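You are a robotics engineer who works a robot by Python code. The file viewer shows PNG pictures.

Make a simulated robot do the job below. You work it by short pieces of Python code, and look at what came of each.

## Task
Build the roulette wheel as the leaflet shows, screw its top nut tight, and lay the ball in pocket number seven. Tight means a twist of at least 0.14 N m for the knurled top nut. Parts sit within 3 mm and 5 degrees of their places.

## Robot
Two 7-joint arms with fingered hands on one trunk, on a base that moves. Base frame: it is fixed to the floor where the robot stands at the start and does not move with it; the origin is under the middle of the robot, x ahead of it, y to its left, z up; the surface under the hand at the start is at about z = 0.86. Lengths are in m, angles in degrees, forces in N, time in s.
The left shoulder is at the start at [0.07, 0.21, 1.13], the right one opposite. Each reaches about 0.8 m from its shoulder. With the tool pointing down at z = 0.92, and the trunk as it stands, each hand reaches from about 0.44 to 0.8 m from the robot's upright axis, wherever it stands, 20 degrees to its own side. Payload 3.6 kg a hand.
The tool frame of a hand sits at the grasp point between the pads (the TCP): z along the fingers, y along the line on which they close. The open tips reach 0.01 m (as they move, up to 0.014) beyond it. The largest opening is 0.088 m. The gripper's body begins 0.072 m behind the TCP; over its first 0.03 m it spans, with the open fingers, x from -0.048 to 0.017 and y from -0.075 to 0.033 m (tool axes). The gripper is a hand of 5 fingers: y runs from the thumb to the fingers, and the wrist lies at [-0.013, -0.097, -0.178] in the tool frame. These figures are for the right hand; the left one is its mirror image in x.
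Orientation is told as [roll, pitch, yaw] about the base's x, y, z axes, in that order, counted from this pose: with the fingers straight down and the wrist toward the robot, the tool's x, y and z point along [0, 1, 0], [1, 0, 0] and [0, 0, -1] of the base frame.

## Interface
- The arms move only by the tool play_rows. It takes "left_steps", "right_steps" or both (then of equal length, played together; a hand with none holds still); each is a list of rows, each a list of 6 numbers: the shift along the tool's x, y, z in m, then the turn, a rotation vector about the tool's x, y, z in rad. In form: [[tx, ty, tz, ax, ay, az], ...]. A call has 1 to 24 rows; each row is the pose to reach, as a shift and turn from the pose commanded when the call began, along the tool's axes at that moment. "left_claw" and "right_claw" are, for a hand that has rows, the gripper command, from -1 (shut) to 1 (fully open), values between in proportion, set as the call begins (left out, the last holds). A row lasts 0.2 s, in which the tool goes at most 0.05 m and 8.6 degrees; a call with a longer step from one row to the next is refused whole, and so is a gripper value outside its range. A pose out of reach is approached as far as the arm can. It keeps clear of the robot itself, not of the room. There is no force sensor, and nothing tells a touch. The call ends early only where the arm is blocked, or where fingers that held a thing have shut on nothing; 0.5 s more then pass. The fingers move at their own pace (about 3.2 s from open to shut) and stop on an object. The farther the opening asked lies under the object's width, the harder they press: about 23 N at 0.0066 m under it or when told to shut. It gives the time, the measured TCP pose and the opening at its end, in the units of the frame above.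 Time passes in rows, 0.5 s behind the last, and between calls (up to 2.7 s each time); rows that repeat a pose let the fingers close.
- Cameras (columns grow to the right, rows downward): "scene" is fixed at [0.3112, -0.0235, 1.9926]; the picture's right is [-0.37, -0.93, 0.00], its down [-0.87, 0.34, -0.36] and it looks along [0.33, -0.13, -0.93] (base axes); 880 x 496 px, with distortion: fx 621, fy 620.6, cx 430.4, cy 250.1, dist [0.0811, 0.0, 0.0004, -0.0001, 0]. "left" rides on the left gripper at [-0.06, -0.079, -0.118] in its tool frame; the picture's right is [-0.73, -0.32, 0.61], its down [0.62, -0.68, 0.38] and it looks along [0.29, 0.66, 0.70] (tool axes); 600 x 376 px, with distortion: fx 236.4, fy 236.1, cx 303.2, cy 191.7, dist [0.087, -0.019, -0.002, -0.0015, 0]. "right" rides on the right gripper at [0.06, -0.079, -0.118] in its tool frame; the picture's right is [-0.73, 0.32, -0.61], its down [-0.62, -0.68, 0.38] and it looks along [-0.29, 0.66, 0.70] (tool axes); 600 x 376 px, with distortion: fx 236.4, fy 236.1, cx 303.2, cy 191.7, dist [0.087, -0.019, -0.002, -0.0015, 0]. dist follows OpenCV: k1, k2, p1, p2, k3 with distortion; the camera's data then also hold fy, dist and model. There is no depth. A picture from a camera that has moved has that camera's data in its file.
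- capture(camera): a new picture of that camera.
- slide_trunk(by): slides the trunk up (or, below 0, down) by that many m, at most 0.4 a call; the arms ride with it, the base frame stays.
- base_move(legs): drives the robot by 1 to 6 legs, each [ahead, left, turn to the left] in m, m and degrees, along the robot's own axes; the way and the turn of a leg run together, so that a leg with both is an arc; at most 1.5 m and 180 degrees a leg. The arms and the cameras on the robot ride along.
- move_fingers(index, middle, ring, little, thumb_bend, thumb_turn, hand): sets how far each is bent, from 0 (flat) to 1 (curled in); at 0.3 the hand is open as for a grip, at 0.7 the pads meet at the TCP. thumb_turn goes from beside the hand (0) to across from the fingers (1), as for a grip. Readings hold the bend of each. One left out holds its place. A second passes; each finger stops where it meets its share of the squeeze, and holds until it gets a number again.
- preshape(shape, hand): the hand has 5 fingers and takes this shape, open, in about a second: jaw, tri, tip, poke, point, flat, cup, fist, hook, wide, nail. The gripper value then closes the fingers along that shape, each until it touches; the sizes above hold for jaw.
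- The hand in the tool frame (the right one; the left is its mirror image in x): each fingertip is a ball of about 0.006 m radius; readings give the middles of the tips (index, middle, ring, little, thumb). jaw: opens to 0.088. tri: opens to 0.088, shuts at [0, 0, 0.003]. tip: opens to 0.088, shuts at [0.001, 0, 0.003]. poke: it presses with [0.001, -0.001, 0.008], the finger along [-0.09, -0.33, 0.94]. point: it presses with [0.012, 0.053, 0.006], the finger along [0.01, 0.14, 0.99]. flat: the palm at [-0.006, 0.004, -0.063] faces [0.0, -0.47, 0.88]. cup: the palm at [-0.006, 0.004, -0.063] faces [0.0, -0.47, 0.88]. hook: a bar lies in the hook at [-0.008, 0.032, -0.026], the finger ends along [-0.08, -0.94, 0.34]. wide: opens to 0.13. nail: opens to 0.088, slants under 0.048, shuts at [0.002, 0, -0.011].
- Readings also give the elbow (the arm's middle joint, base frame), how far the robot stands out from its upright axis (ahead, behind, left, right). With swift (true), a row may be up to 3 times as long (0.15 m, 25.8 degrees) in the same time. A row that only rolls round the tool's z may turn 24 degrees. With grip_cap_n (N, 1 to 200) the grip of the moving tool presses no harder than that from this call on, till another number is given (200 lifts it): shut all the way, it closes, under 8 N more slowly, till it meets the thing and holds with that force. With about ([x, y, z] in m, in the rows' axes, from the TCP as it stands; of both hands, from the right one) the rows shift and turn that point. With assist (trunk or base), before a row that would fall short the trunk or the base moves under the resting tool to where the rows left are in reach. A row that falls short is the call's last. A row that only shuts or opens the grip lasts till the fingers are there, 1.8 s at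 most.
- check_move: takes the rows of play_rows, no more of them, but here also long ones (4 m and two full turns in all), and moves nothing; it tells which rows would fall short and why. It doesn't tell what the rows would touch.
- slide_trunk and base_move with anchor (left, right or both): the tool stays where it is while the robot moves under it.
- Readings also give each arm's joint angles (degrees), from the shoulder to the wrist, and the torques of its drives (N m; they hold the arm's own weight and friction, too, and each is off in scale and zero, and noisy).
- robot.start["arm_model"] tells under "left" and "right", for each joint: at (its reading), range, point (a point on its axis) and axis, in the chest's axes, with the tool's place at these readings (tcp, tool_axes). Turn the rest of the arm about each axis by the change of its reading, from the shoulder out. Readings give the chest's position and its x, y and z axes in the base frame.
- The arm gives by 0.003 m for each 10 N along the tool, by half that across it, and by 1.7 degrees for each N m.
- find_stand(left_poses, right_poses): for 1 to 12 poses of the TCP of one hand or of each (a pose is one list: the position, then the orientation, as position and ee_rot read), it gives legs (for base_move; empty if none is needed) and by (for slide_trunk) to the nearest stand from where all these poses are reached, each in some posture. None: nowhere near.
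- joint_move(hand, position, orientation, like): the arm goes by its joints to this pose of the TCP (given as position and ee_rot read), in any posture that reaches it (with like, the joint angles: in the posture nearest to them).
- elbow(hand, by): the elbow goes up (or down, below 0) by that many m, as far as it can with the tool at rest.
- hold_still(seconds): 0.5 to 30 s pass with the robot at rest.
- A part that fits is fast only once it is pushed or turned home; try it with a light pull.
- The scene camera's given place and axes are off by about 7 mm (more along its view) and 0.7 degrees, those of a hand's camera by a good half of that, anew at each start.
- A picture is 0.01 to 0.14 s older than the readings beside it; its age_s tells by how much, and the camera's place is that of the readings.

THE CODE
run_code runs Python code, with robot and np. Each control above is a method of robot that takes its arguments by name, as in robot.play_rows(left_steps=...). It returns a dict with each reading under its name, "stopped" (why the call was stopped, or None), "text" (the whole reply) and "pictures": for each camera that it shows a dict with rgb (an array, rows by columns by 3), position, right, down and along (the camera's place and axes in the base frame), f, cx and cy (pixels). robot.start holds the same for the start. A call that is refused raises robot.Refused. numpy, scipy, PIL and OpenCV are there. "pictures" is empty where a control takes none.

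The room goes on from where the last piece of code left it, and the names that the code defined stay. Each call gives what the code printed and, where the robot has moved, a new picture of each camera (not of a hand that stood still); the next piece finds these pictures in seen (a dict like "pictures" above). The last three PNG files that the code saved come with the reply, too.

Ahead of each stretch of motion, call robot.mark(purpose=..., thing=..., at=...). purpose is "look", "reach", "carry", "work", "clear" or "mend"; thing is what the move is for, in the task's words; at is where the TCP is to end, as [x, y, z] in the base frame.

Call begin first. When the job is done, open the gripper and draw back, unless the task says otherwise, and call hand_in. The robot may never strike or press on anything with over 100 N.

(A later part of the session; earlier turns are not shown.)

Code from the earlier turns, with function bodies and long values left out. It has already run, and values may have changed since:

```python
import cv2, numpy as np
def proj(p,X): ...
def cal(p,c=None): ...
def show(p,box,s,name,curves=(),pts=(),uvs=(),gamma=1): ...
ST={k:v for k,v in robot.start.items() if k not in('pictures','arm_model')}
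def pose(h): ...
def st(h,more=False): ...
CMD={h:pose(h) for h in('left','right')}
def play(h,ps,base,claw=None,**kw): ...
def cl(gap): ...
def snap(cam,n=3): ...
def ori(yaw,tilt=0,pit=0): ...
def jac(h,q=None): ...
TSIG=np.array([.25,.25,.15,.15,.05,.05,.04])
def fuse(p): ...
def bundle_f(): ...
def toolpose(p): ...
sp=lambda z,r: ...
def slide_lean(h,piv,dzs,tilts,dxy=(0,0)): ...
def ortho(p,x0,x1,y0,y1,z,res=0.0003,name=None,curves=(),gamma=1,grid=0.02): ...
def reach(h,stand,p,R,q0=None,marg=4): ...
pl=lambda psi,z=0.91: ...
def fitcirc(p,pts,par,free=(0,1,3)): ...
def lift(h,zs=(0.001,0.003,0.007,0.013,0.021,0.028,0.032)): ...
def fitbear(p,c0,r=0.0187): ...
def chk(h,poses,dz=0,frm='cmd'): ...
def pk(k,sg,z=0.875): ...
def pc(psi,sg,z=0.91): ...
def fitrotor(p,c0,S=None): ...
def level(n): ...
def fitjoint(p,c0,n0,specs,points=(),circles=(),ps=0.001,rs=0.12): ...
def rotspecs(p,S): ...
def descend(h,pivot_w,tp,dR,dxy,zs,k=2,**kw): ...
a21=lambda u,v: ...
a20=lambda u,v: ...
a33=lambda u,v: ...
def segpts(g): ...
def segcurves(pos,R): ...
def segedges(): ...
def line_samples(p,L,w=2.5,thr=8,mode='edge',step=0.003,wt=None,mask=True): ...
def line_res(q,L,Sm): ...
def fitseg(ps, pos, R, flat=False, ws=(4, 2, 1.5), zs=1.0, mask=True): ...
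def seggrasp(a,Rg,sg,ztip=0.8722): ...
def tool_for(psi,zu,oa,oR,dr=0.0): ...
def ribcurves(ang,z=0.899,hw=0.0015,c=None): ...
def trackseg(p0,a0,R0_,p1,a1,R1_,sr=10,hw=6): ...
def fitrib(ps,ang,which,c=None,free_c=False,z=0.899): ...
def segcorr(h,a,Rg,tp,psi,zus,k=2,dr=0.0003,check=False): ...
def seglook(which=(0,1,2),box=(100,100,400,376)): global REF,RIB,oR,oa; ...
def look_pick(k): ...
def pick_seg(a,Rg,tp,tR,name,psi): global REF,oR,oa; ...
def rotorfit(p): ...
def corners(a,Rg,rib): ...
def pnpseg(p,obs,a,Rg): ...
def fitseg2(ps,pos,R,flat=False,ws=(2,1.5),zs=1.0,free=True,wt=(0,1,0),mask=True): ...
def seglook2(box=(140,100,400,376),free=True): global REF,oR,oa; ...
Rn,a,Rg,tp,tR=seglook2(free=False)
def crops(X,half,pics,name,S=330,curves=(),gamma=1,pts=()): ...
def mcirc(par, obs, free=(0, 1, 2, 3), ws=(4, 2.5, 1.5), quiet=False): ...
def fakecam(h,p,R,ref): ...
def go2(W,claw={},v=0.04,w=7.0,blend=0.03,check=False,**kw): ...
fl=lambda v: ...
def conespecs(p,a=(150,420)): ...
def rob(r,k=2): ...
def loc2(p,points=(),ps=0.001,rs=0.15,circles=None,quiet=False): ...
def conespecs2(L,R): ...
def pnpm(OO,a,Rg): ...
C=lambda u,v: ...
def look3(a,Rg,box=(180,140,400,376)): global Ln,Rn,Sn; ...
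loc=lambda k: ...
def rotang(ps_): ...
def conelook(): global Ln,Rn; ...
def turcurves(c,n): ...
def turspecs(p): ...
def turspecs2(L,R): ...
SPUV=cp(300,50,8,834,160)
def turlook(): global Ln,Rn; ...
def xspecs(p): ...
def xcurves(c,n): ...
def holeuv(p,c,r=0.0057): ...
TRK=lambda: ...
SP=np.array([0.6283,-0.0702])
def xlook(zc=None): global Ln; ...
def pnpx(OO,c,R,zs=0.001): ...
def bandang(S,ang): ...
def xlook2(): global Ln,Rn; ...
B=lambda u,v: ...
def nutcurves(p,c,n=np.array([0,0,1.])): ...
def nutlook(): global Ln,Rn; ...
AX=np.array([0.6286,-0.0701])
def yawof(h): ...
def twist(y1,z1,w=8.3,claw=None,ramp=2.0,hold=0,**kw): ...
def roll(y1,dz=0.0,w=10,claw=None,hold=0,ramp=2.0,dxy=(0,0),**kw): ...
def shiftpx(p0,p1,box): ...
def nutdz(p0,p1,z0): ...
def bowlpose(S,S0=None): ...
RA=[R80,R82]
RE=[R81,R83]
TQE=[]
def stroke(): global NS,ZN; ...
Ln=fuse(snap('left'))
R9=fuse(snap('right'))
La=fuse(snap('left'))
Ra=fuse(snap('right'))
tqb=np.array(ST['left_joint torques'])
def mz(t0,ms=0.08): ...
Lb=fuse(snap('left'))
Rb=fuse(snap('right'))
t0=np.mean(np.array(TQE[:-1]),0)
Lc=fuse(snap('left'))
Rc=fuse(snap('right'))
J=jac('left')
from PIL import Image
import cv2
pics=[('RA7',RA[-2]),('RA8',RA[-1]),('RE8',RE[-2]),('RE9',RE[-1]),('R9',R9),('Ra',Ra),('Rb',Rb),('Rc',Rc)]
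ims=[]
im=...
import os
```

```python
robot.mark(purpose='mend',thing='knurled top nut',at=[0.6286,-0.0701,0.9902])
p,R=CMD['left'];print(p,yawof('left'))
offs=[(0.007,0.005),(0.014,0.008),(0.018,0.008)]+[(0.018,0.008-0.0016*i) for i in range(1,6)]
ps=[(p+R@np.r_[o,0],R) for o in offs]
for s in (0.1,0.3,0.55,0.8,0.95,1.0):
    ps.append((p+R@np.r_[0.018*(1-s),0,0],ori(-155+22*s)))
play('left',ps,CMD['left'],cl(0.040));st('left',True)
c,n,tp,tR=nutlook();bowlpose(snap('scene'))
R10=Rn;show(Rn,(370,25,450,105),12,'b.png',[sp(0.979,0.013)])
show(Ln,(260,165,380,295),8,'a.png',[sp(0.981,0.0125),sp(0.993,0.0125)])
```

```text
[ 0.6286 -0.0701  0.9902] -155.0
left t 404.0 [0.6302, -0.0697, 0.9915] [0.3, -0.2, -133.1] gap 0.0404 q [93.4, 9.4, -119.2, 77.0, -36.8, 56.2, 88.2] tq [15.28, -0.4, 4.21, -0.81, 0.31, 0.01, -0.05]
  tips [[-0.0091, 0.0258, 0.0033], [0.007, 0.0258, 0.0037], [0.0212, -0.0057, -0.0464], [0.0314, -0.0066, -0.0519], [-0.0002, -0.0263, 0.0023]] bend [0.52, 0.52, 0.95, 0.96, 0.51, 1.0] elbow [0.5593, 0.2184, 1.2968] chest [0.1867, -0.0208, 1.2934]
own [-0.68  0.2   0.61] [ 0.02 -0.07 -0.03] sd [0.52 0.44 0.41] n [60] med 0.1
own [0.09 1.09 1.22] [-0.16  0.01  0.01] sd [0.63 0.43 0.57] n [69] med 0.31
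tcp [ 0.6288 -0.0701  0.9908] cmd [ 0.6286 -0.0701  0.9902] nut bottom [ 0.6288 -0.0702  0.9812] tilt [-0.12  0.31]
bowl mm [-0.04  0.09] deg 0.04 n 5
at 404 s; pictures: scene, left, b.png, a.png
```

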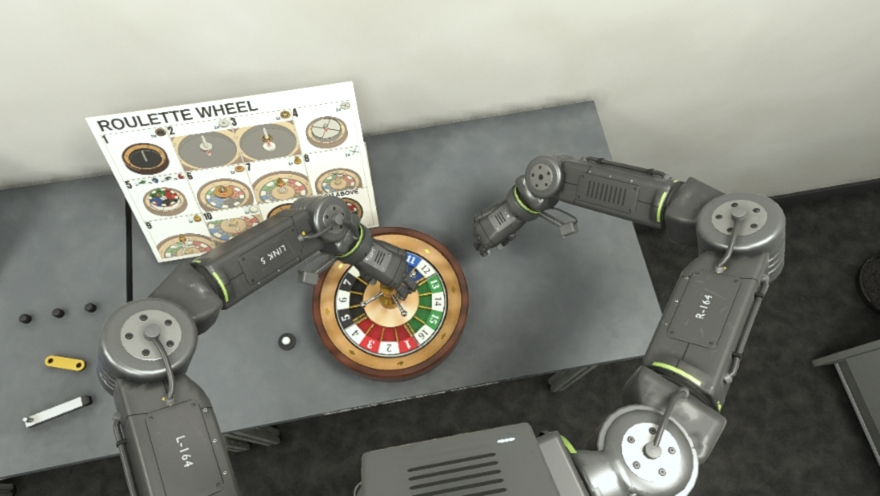

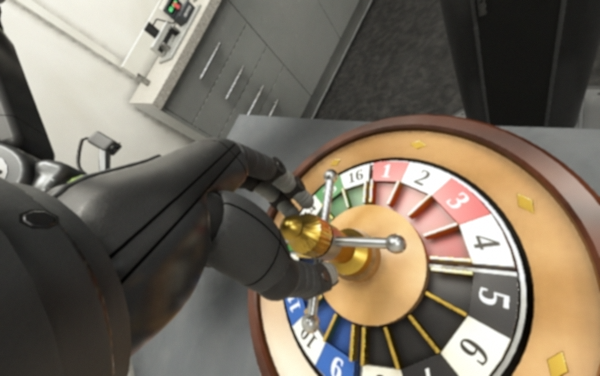

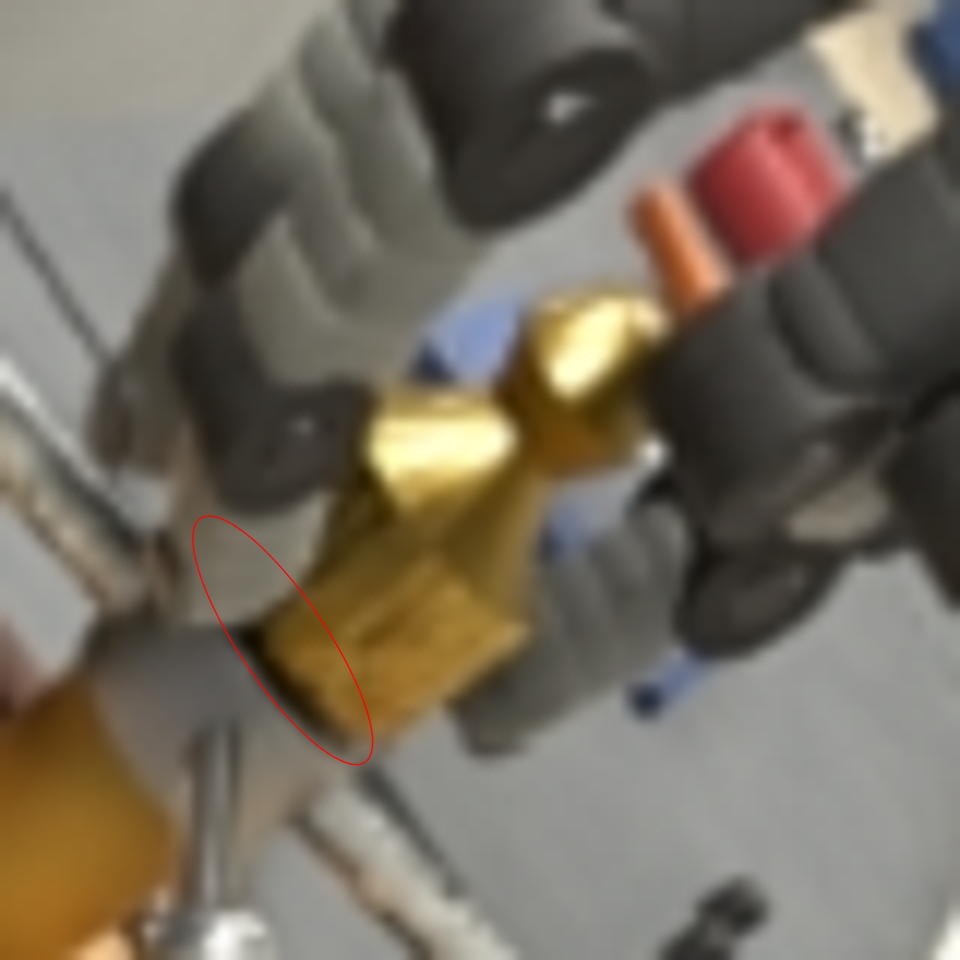

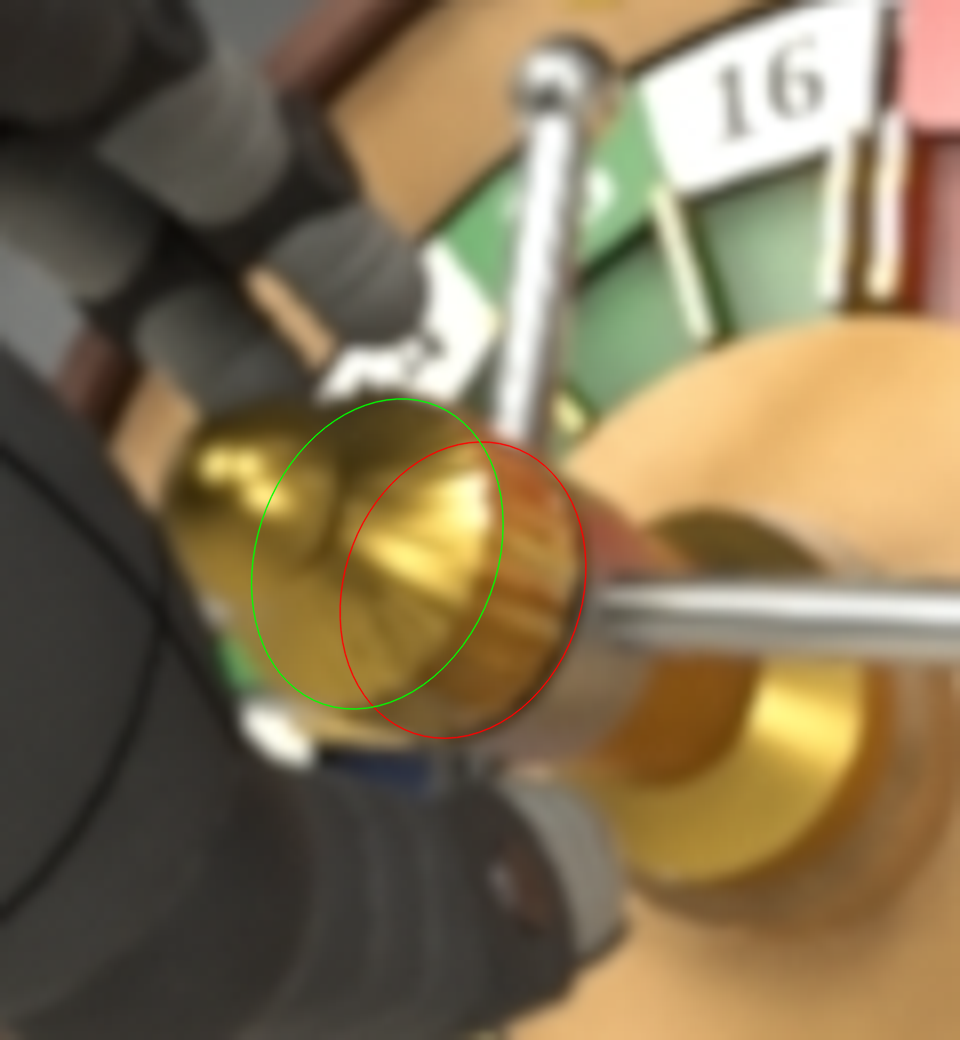

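```python
robot.mark(purpose='work',thing='knurled top nut',at=[0.6286,-0.0701,0.9902])
tqo2=np.array(ST['left_joint torques'])
p,R=CMD['left']
play('left',[(p,ori(-135))]*7,CMD['left'],-1,grip_cap_n=15);st('left',True)
tq1=np.array(ST['left_joint torques']);w=mz(tqo2);print('F tool',np.round(pose('left')[1].T@w[:3],1))
LOG=[dict(tq=tq1,tips=ST['left_fingertips'],L=fuse(snap('left')),R=fuse(snap('right')),pose=pose('left'))]
def tstep(y):
    roll(y,w=3);print(ST['left_fingertips'],ST['left_bend']);w=mz(tq1);print('F tool',np.round(pose('left')[1].T@w[:3],1))
    LOG.append(dict(tq=np.array(ST['left_joint torques']),tips=ST['left_fingertips'],L=fuse(snap('left')),R=fuse(snap('right')),pose=pose('left')))
    tp,tR=loc2(LOG[-1]['L']);print('nut in tool',np.round(tR.T@(np.r_[AX[:2],0.987]-tp),4));bowlpose(snap('scene'));return w
w=tstep(-145)
show(LOG[0]['L'],(260,165,380,295),8,'a.png');show(LOG[-1]['L'],(260,165,380,295),8,'b.png');show(LOG[-1]['R'],(370,25,450,105),12,'c.png')
```

```text
left t 406.0 [0.628, -0.0687, 0.9899] [0.1, -0.2, -134.9] gap 0.0192 q [93.2, 9.0, -118.9, 76.1, -36.8, 57.8, 86.9] tq [15.41, -0.54, 4.61, -1.17, 0.21, -0.04, -0.09]
  tips [[-0.0074, 0.0136, 0.0031], [0.0073, 0.0141, 0.0025], [0.0209, -0.006, -0.0514], [0.031, -0.007, -0.0561], [0.0, -0.0171, 0.0016]] bend [0.63, 0.63, 0.99, 1.0, 0.6, 1.0] elbow [0.5617, 0.2137, 1.2948] chest [0.1867, -0.0208, 1.2933]
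F [-0.8  0.3 -0.5] M [-0.055 -0.014  0.081] res [ 1.1  0.6 -1.1  0.8  0.6 -0.5 -0.5 -0.7 -0.2]
F tool [-0.8  0.3  0.5]
left t 407.5 [0.6282, -0.071, 0.991] [0.3, -0.2, -144.9] gap 0.0191 q [91.8, 6.1, -117.7, 71.2, -37.6, 65.6, 79.1] tq [14.63, -1.08, 3.84, -0.6, 0.26, 0.68, -0.11]
[[-0.0082, 0.0142, 0.0035], [0.0085, 0.0131, 0.0024], [0.0207, -0.0041, -0.0544], [0.0309, -0.004, -0.0597], [0.0, -0.0171, 0.0016]] [0.63, 0.64, 1.0, 1.0, 0.59, 1.0]
F [ 2.1 -1.7  0.1] M [-0.027 -0.063  0.169] res [ 0.1  1.8  0.7  2.  -0.6 -0.6  0.2 -0.3 -0.8]
F tool [ 2.7 -0.8 -0.1]
own [-0.31  0.11  0.55] [ 0.02 -0.09 -0.01] sd [0.51 0.46 0.39] n [64] med 0.1
nut in tool [-0.0003 -0.0008  0.0038]
bowl mm [-0.03  0.1 ] deg 0.04 n 5
at 408 s; pictures: scene, left, a.png, b.png, c.png
```

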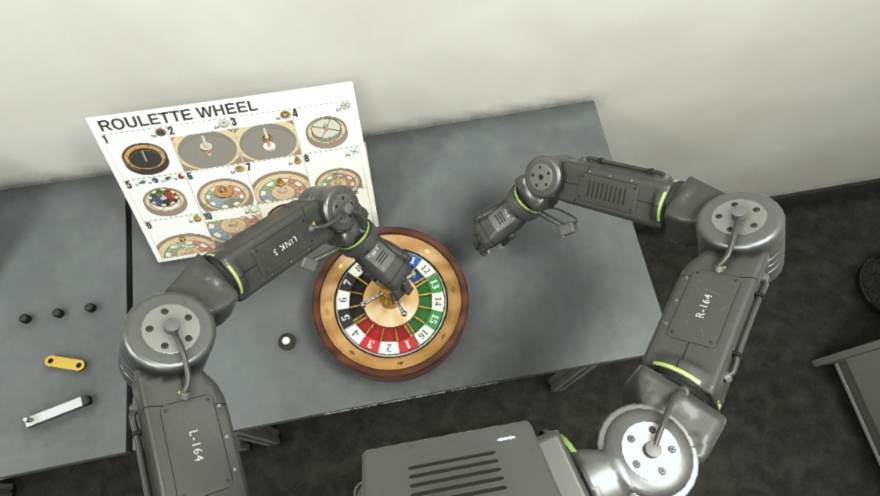

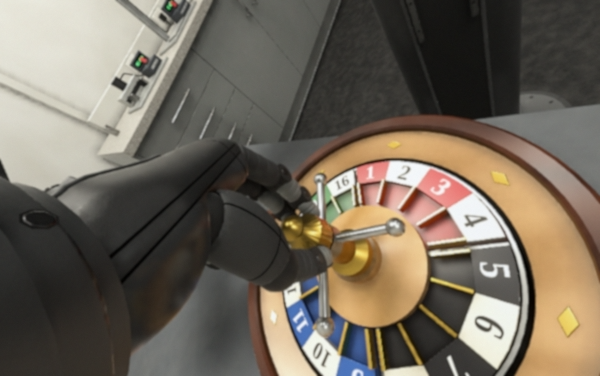

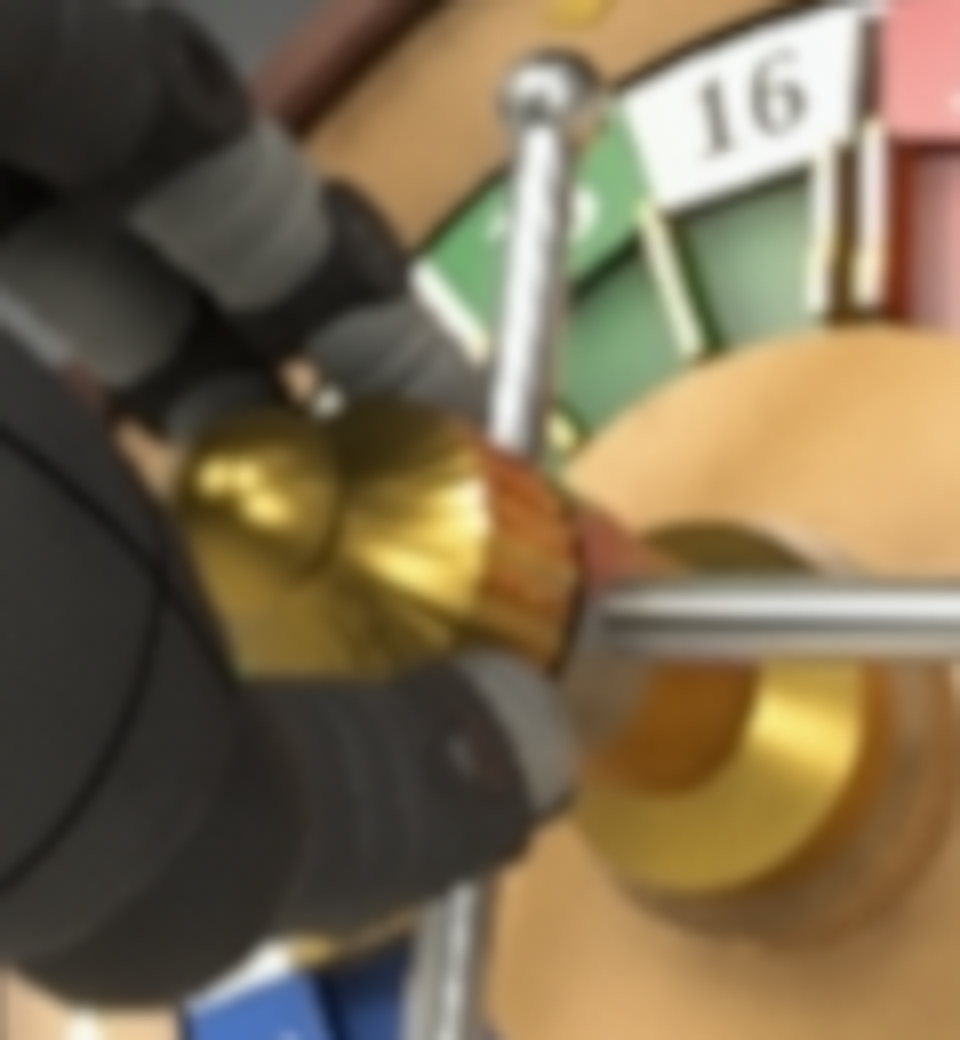

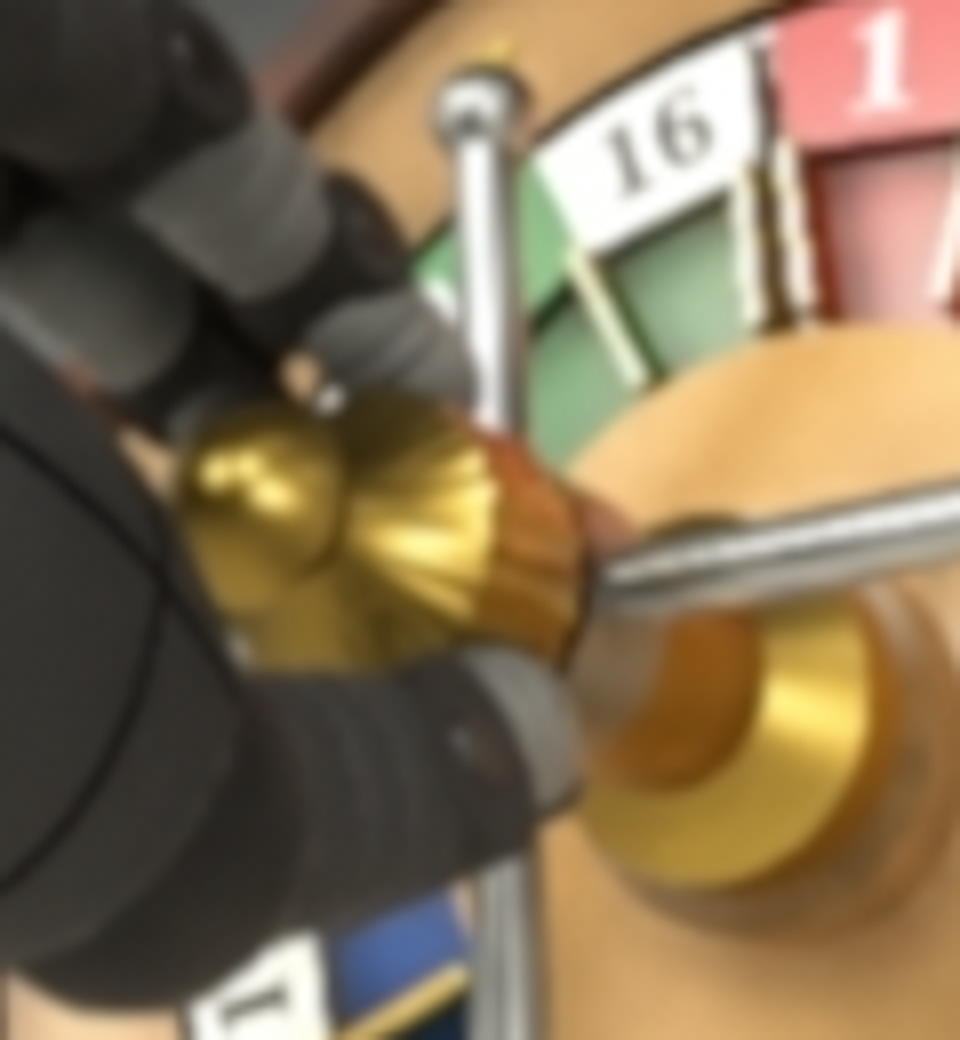

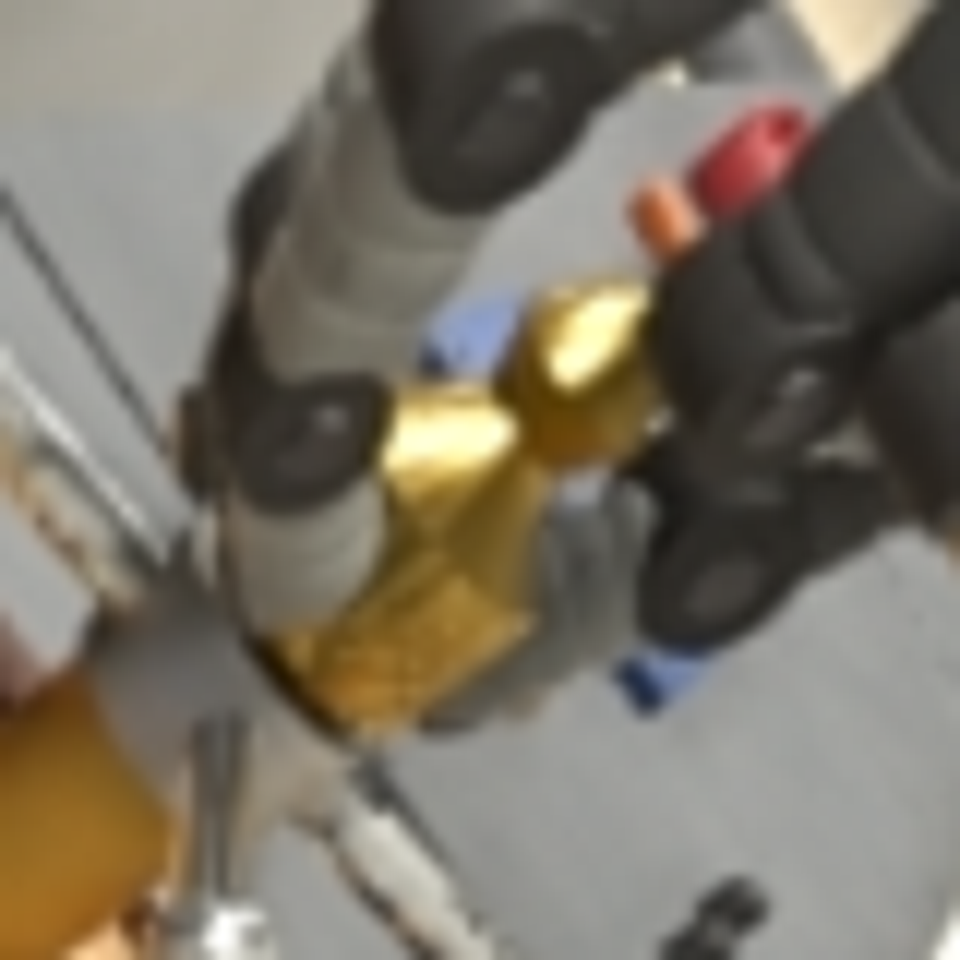

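```python
w=tstep(-155);mz(t0)
show(LOG[-1]['L'],(260,165,380,295),8,'b.png');show(LOG[-1]['R'],(370,25,450,105),12,'c.png')
```

```text
left t 409.0 [0.6284, -0.0716, 0.9909] [0.3, -0.1, -154.8] gap 0.0186 q [90.8, 2.7, -117.0, 66.3, -38.8, 73.0, 71.4] tq [14.03, -1.39, 2.64, 0.09, 0.21, 1.07, -0.12]
[[-0.0082, 0.0142, 0.0035], [0.0086, 0.0121, 0.0022], [0.0207, -0.0041, -0.0544], [0.0309, -0.004, -0.0597], [0.0, -0.0171, 0.0016]] [0.63, 0.65, 1.0, 1.0, 0.59, 1.0]
F [ 4.1 -3.1  1.7] M [-0.03  -0.049  0.236] res [-2.1  2.8  3.1  1.8 -1.3 -0.2  0.4 -0.4 -0.6]
F tool [ 4.6 -2.3 -1.7]
own [-0.59 -0.43  0.32] [-0.02 -0.01 -0.01] sd [0.49 0.47 0.35] n [60] med 0.1
nut in tool [-0.0019 -0.0016  0.0033]
bowl mm [-0.04  0.11] deg 0.04 n 5
F [ 4.  -2.3  0.6] M [-0.08   0.079  0.231] res [-1.7  0.7  0.5 -1.4  0.6  0.4 -0.6 -1.   1. ]
at 409 s; pictures: scene, left, b.png, c.png
```

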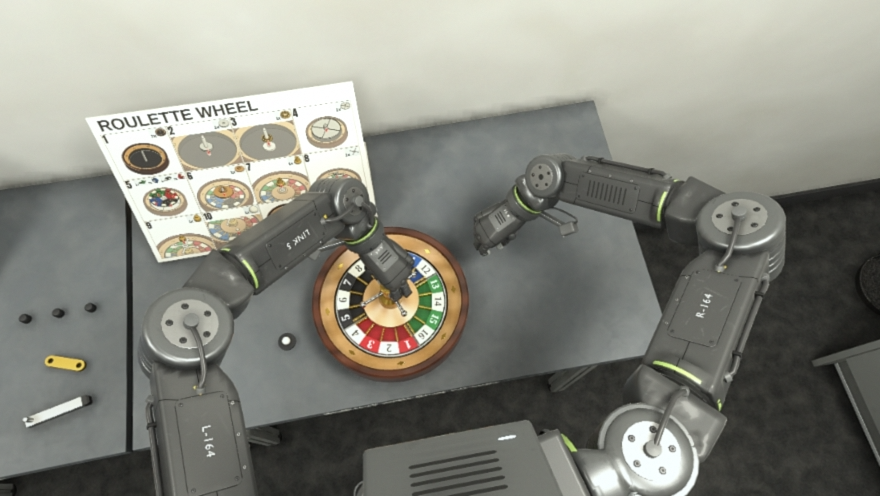

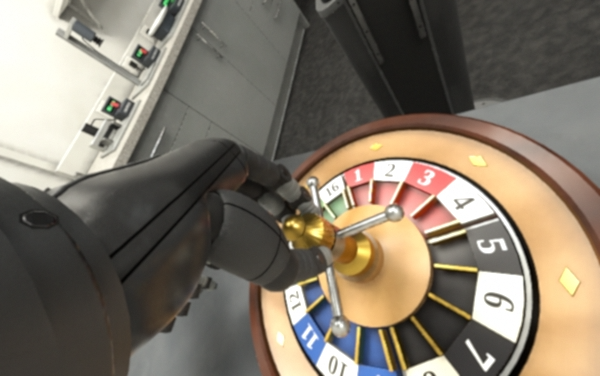

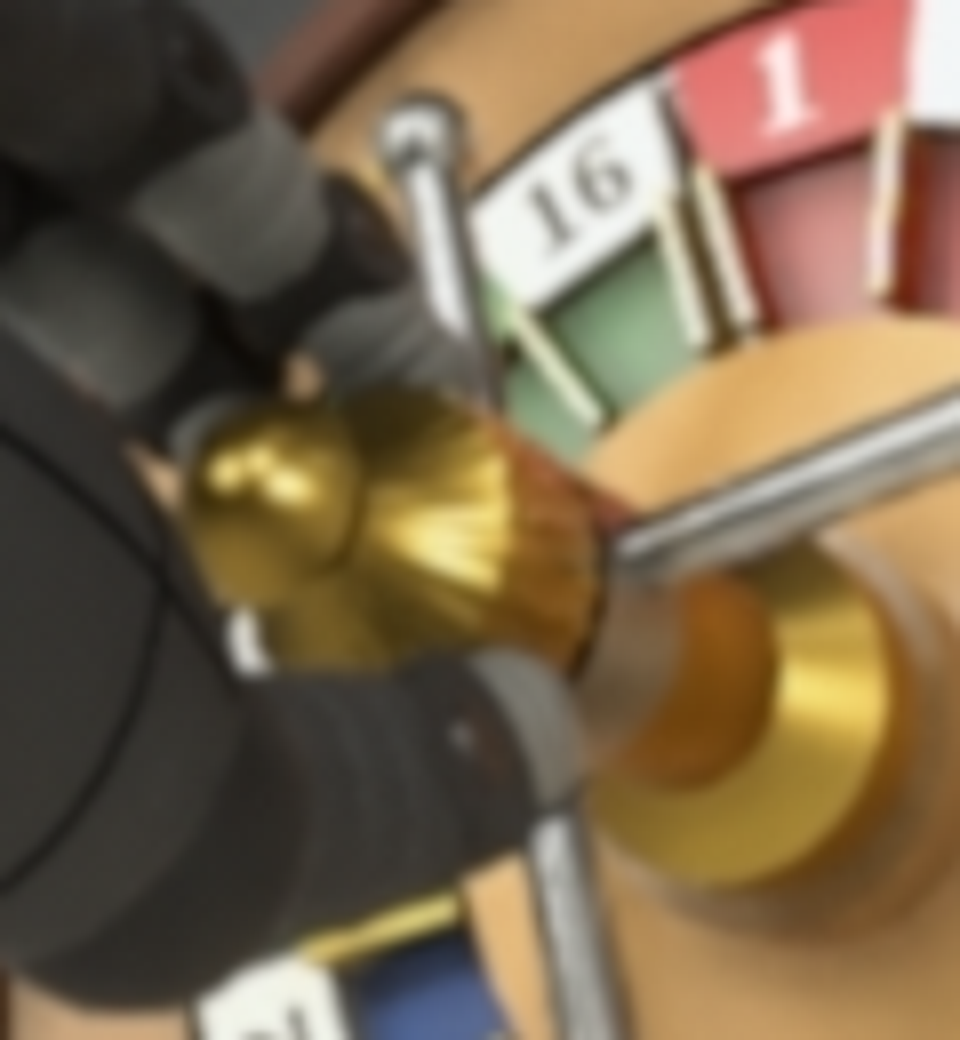

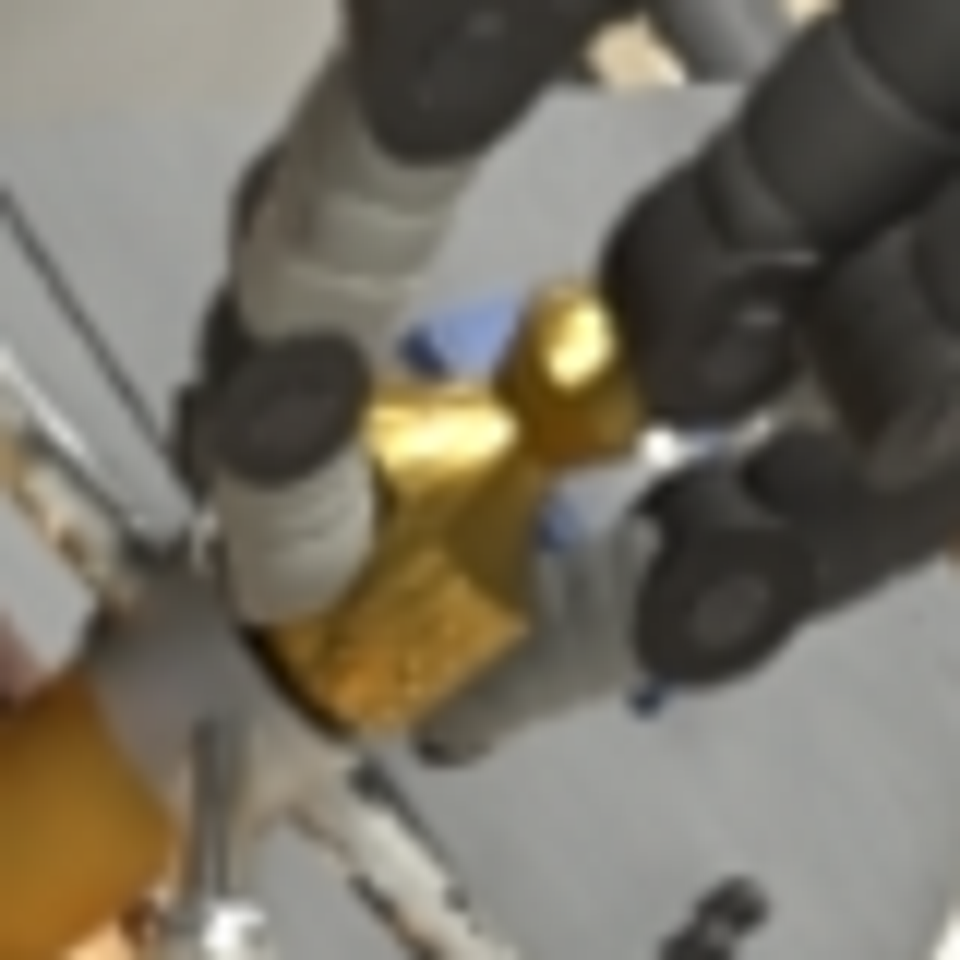

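```python
def tread():
    st('left');print(ST['left_fingertips'],ST['left_bend']);w=mz(t0);print('F tool',np.round(pose('left')[1].T@w[:3],1))
    LOG.append(dict(tq=np.array(ST['left_joint torques']),tips=ST['left_fingertips'],L=fuse(snap('left')),R=fuse(snap('right')),pose=pose('left')))
    tp,tR=loc2(LOG[-1]['L']);c=np.r_[AX[:2],0.987]-tp;print('nut in tool',np.round(tR.T@c,4),'M about nut',round(w[5]-np.cross(c,w[:3])[2],3));bowlpose(snap('scene'));return w
p,R=CMD['left']
play('left',[(p,R)]*2+[(p+R@[-0.001,0,0],ori(-156.5)),(p+R@[-0.002,0,0],ori(-158)),(p+R@[-0.002,0,0],ori(-158))],CMD['left'],-1,grip_cap_n=18)
w=tread()
show(LOG[-1]['L'],(260,165,380,295),8,'b.png');show(LOG[-1]['R'],(370,25,450,105),12,'c.png')
```

```text
left t 410.3 [0.6276, -0.0713, 0.9903] [0.4, -0.2, -157.7] gap 0.0176 q [90.6, 2.2, -116.8, 65.5, -39.2, 74.9, 69.1] tq [14.04, 0.37, 2.01, -0.09, -0.14, 1.91, 0.03]
[[-0.0082, 0.0142, 0.0035], [0.0089, 0.0118, 0.0029], [0.0207, -0.0041, -0.0544], [0.0309, -0.004, -0.0597], [-0.0005, -0.016, 0.0024]] [0.63, 0.65, 1.0, 1.0, 0.6, 1.0]
F [ 4.5 -6.9 -1.1] M [-0.083  0.074  0.225] res [ 0.2 -0.  -1.4 -1.2  1.3  0.1 -0.8 -1.   0.9]
F tool [ 8.1 -1.6  1.2]
own [-0.05  0.16  0.81] [ 0.01 -0.06 -0.  ] sd [0.49 0.48 0.36] n [61] med 0.1
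nut in tool [-0.0008 -0.0014  0.0037] M about nut 0.237
bowl mm [-0.04  0.09] deg 0.03 n 5
at 410 s; pictures: scene, b.png, c.png
```

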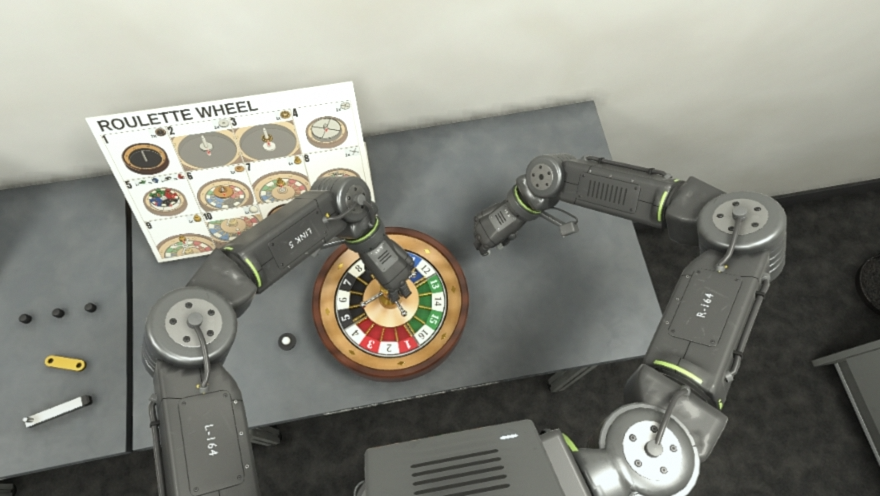

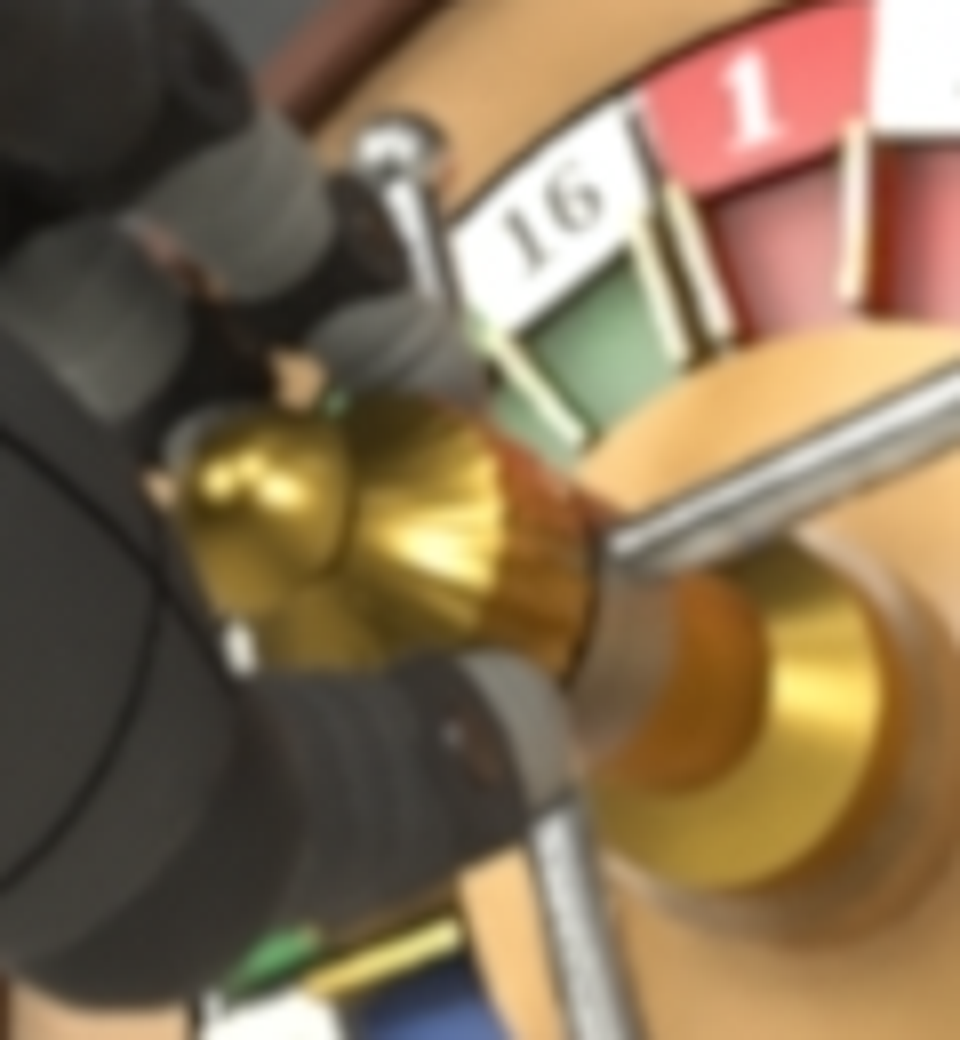

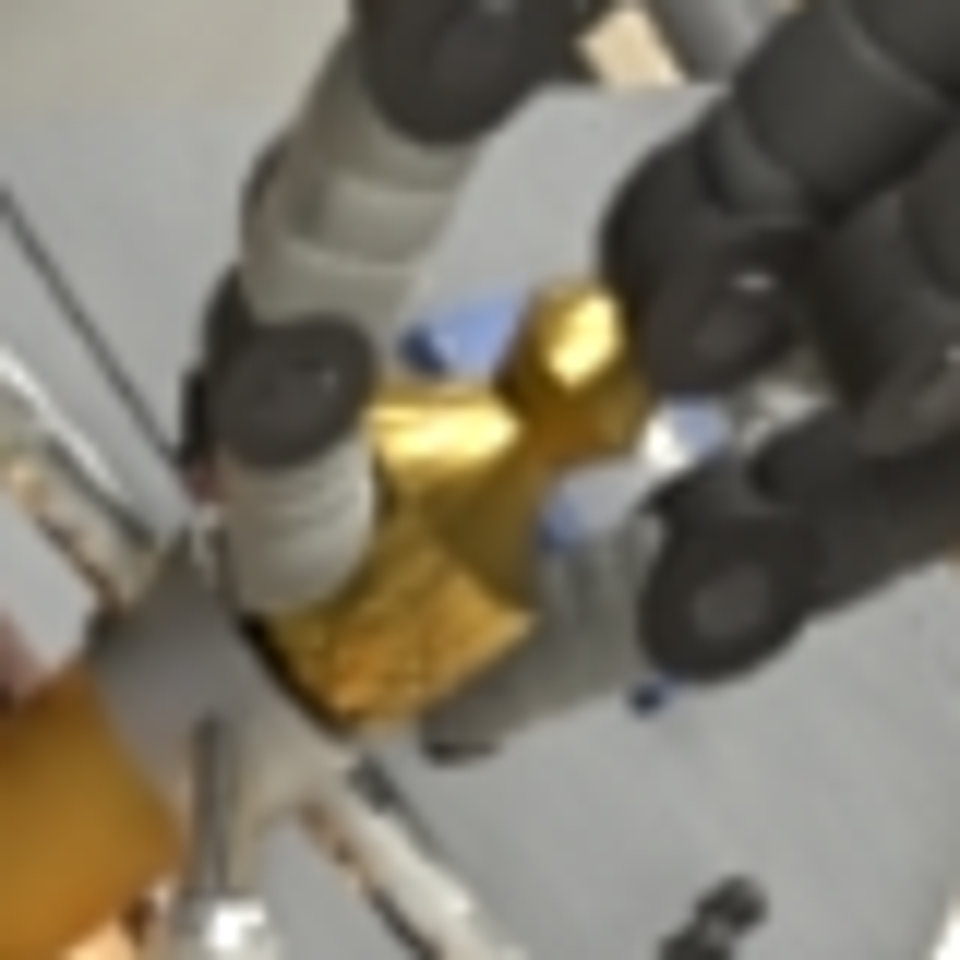

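```python
p,R=CMD['left']
play('left',[(p+R@[-0.001*s,0,0],ori(-158-8*s)) for s in (0.25,0.55,0.85,1.0)],CMD['left'])
w=tread()
show(LOG[-1]['L'],(260,165,380,295),8,'b.png');show(LOG[-1]['R'],(370,25,450,105),12,'c.png')
```

```text
left t 411.4 [0.628, -0.0711, 0.99] [0.6, -0.3, -165.1] gap 0.0176 q [90.1, -0.1, -116.7, 62.5, -40.5, 79.8, 63.2] tq [13.21, 0.79, -0.11, 0.84, -0.46, 2.6, 0.05]
[[-0.0082, 0.0142, 0.0035], [0.0097, 0.0132, 0.0031], [0.0207, -0.0041, -0.0544], [0.0309, -0.004, -0.0597], [-0.0005, -0.016, 0.0024]] [0.63, 0.64, 1.0, 1.0, 0.6, 1.0]
F [  7.  -10.4   1.4] M [-0.076  0.112  0.33 ] res [-3.1  0.6  1.6 -2.5  0.3  0.8 -0.5 -1.   1.4]
F tool [11.8 -4.1 -1.3]
own [ 0.27 -0.02  0.71] [-0.01 -0.06  0.01] sd [0.47 0.49 0.35] n [61] med 0.1
nut in tool [-0.0009 -0.0007  0.0035] M about nut 0.342
bowl mm [-0.04  0.09] deg 0.03 n 5
at 411 s; pictures: scene, left, b.png, c.png
```

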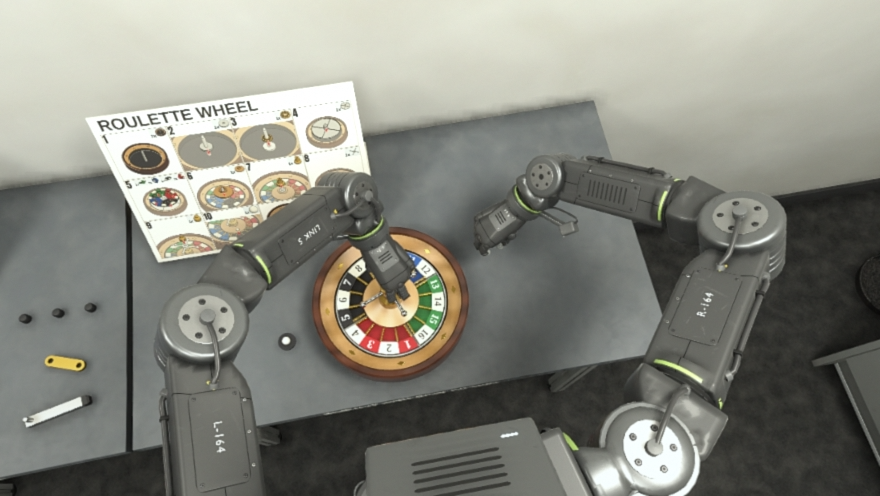

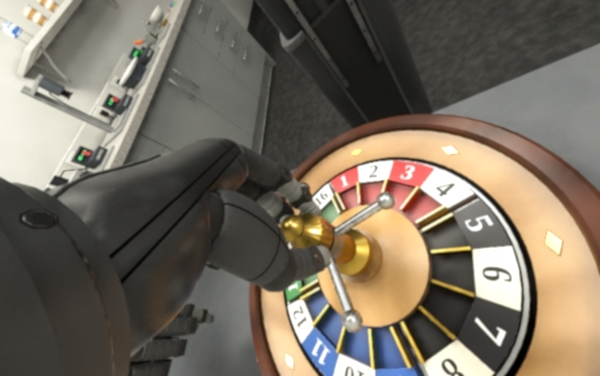

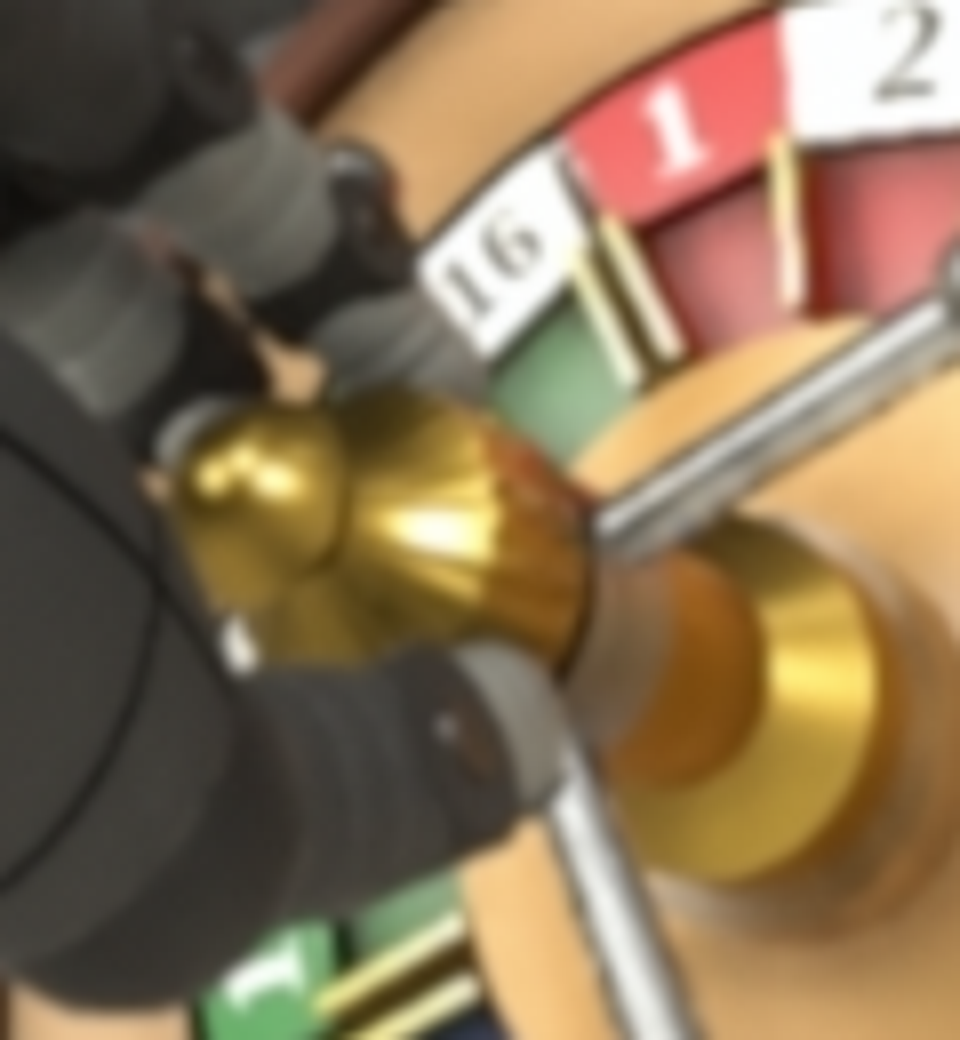

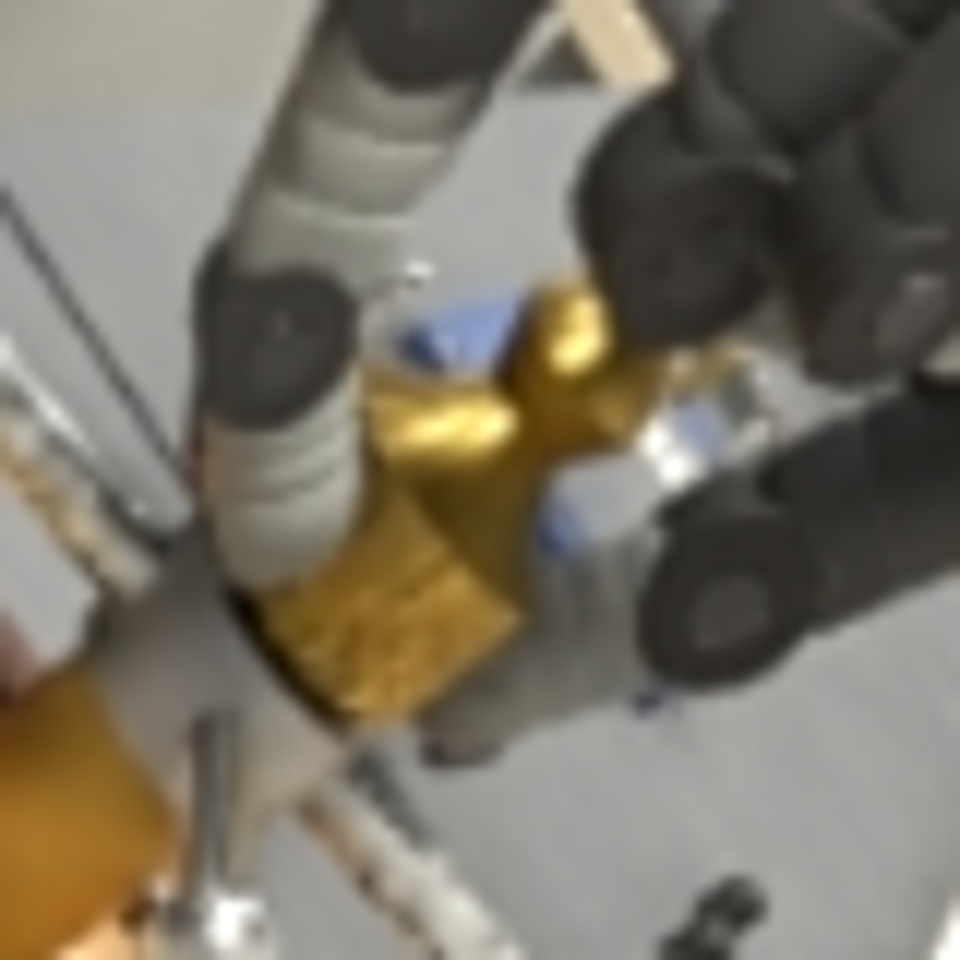

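```python
from scipy.ndimage import map_coordinates,gaussian_filter1d
def unwrap(p,az,prof):
    q=cal(p);X=np.array([[np.r_[AX[:2]+r*np.array([np.cos(a),np.sin(a)]),z] for a in np.radians(az)] for r,z in prof])
    uv=proj(q,X.reshape(-1,3));im=np.stack([map_coordinates(p['rgb'][...,k].astype(float),[uv[:,1],uv[:,0]],order=3) for k in range(3)],-1)
    return im.reshape(len(prof),len(az),3)
prof=[(0.006+0.007*s,0.9995-0.0065*s) for s in np.linspace(0,1,60)]+[(0.013,0.993-0.014*s) for s in np.linspace(0,1,60)]
az=np.arange(0,170,0.15)
for p in (La,Lb,Lc):loc2(p)
UW=[unwrap(p,az,prof) for p in [La,Lb,Lc]+[l['L'] for l in LOG]]
im=np.vstack([np.vstack([u,np.zeros((3,len(az),3))]) for u in UW]);im=np.clip(im,0,255).astype(np.uint8).copy()
Image.fromarray(im).save('u1.png')
az2=np.arange(190,360,0.15)
U2=[]
for p in [Ra,Rb,Rc]+[l['R'] for l in LOG]:
    loc2(p,points=[(np.r_[SP,0.9915],np.array(SPUV)+shiftpx(RA[-1],p,(360,84,396,112))[0])]);U2.append(unwrap(p,az2,prof))
im=np.vstack([np.vstack([u,np.zeros((3,len(az2),3))]) for u in U2]);Image.fromarray(np.clip(im,0,255).astype(np.uint8)).save('u2.png')
```

```text
own [-0.03 -0.56  0.63] [-0.05 -0.01 -0.  ] sd [0.53 0.44 0.42] n [59] med 0.11
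own [-0.4   0.02  0.3 ] [ 0.03 -0.13 -0.02] sd [0.51 0.45 0.39] n [64] med 0.2
own [-0.52 -0.56  0.52] [-0.03 -0.04 -0.01] sd [0.5  0.48 0.35] n [64] med 0.11
Traceback (most recent call last):
  File "code175", line 9, in <module>
    UW=[unwrap(p,az,prof) for p in [La,Lb,Lc]+[l['L'] for l in LOG]]
                                               ~^^^^^
KeyError: 'L'
at 411 s; pictures: none, as the robot has not moved
```

```python
TL=[l for l in LOG if 'L' in l];print(len(TL));loc2(TL[0]['L'])
UW=[unwrap(p,az,prof) for p in [La,Lb,Lc]+[l['L'] for l in TL]]
im=np.vstack([np.vstack([u,np.zeros((3,len(az),3))]) for u in UW]);im=np.clip(im,0,255).astype(np.uint8).copy()
Image.fromarray(im).save('u1.png')
az2=np.arange(190,360,0.15)
U2=[]
for p in [Ra,Rb,Rc]+[l['R'] for l in TL]:
    loc2(p,points=[(np.r_[SP,0.9915],np.array(SPUV)+shiftpx(RA[-1],p,(360,84,396,112))[0])]);U2.append(unwrap(p,az2,prof))
im=np.vstack([np.vstack([u,np.zeros((3,len(az2),3))]) for u in U2]);Image.fromarray(np.clip(im,0,255).astype(np.uint8)).save('u2.png')
```

```text
5
own [-0.26 -0.64  1.  ] [-0.08 -0.15 -0.01] sd [0.52 0.45 0.39] n [60] med 0.11
own [-0.65  0.85  0.53] [-0.26 -0.01  0.09] sd [0.63 0.42 0.57] n [72] med 0.3
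own [-0.62  0.8   0.41] [-0.22 -0.01  0.08] sd [0.63 0.42 0.57] n [73] med 0.3
own [-0.39  0.62  0.43] [-0.23  0.    0.06] sd [0.63 0.42 0.57] n [71] med 0.3
own [0.07 1.16 1.16] [-0.17 -0.    0.01] sd [0.63 0.43 0.57] n [73] med 0.3
own [0.08 1.15 1.11] [-0.15 -0.01  0.01] sd [0.63 0.43 0.57] n [71] med 0.3
own [0.08 1.09 1.17] [-0.16 -0.    0.01] sd [0.63 0.43 0.57] n [71] med 0.3
own [-0.06  0.84  0.81] [-0.21 -0.02  0.02] sd [0.63 0.42 0.57] n [71] med 0.31
own [-0.11  0.77  0.97] [-0.21 -0.02  0.03] sd [0.63 0.43 0.57] n [73] med 0.31
at 411 s; pictures: u1.png, u2.png
```

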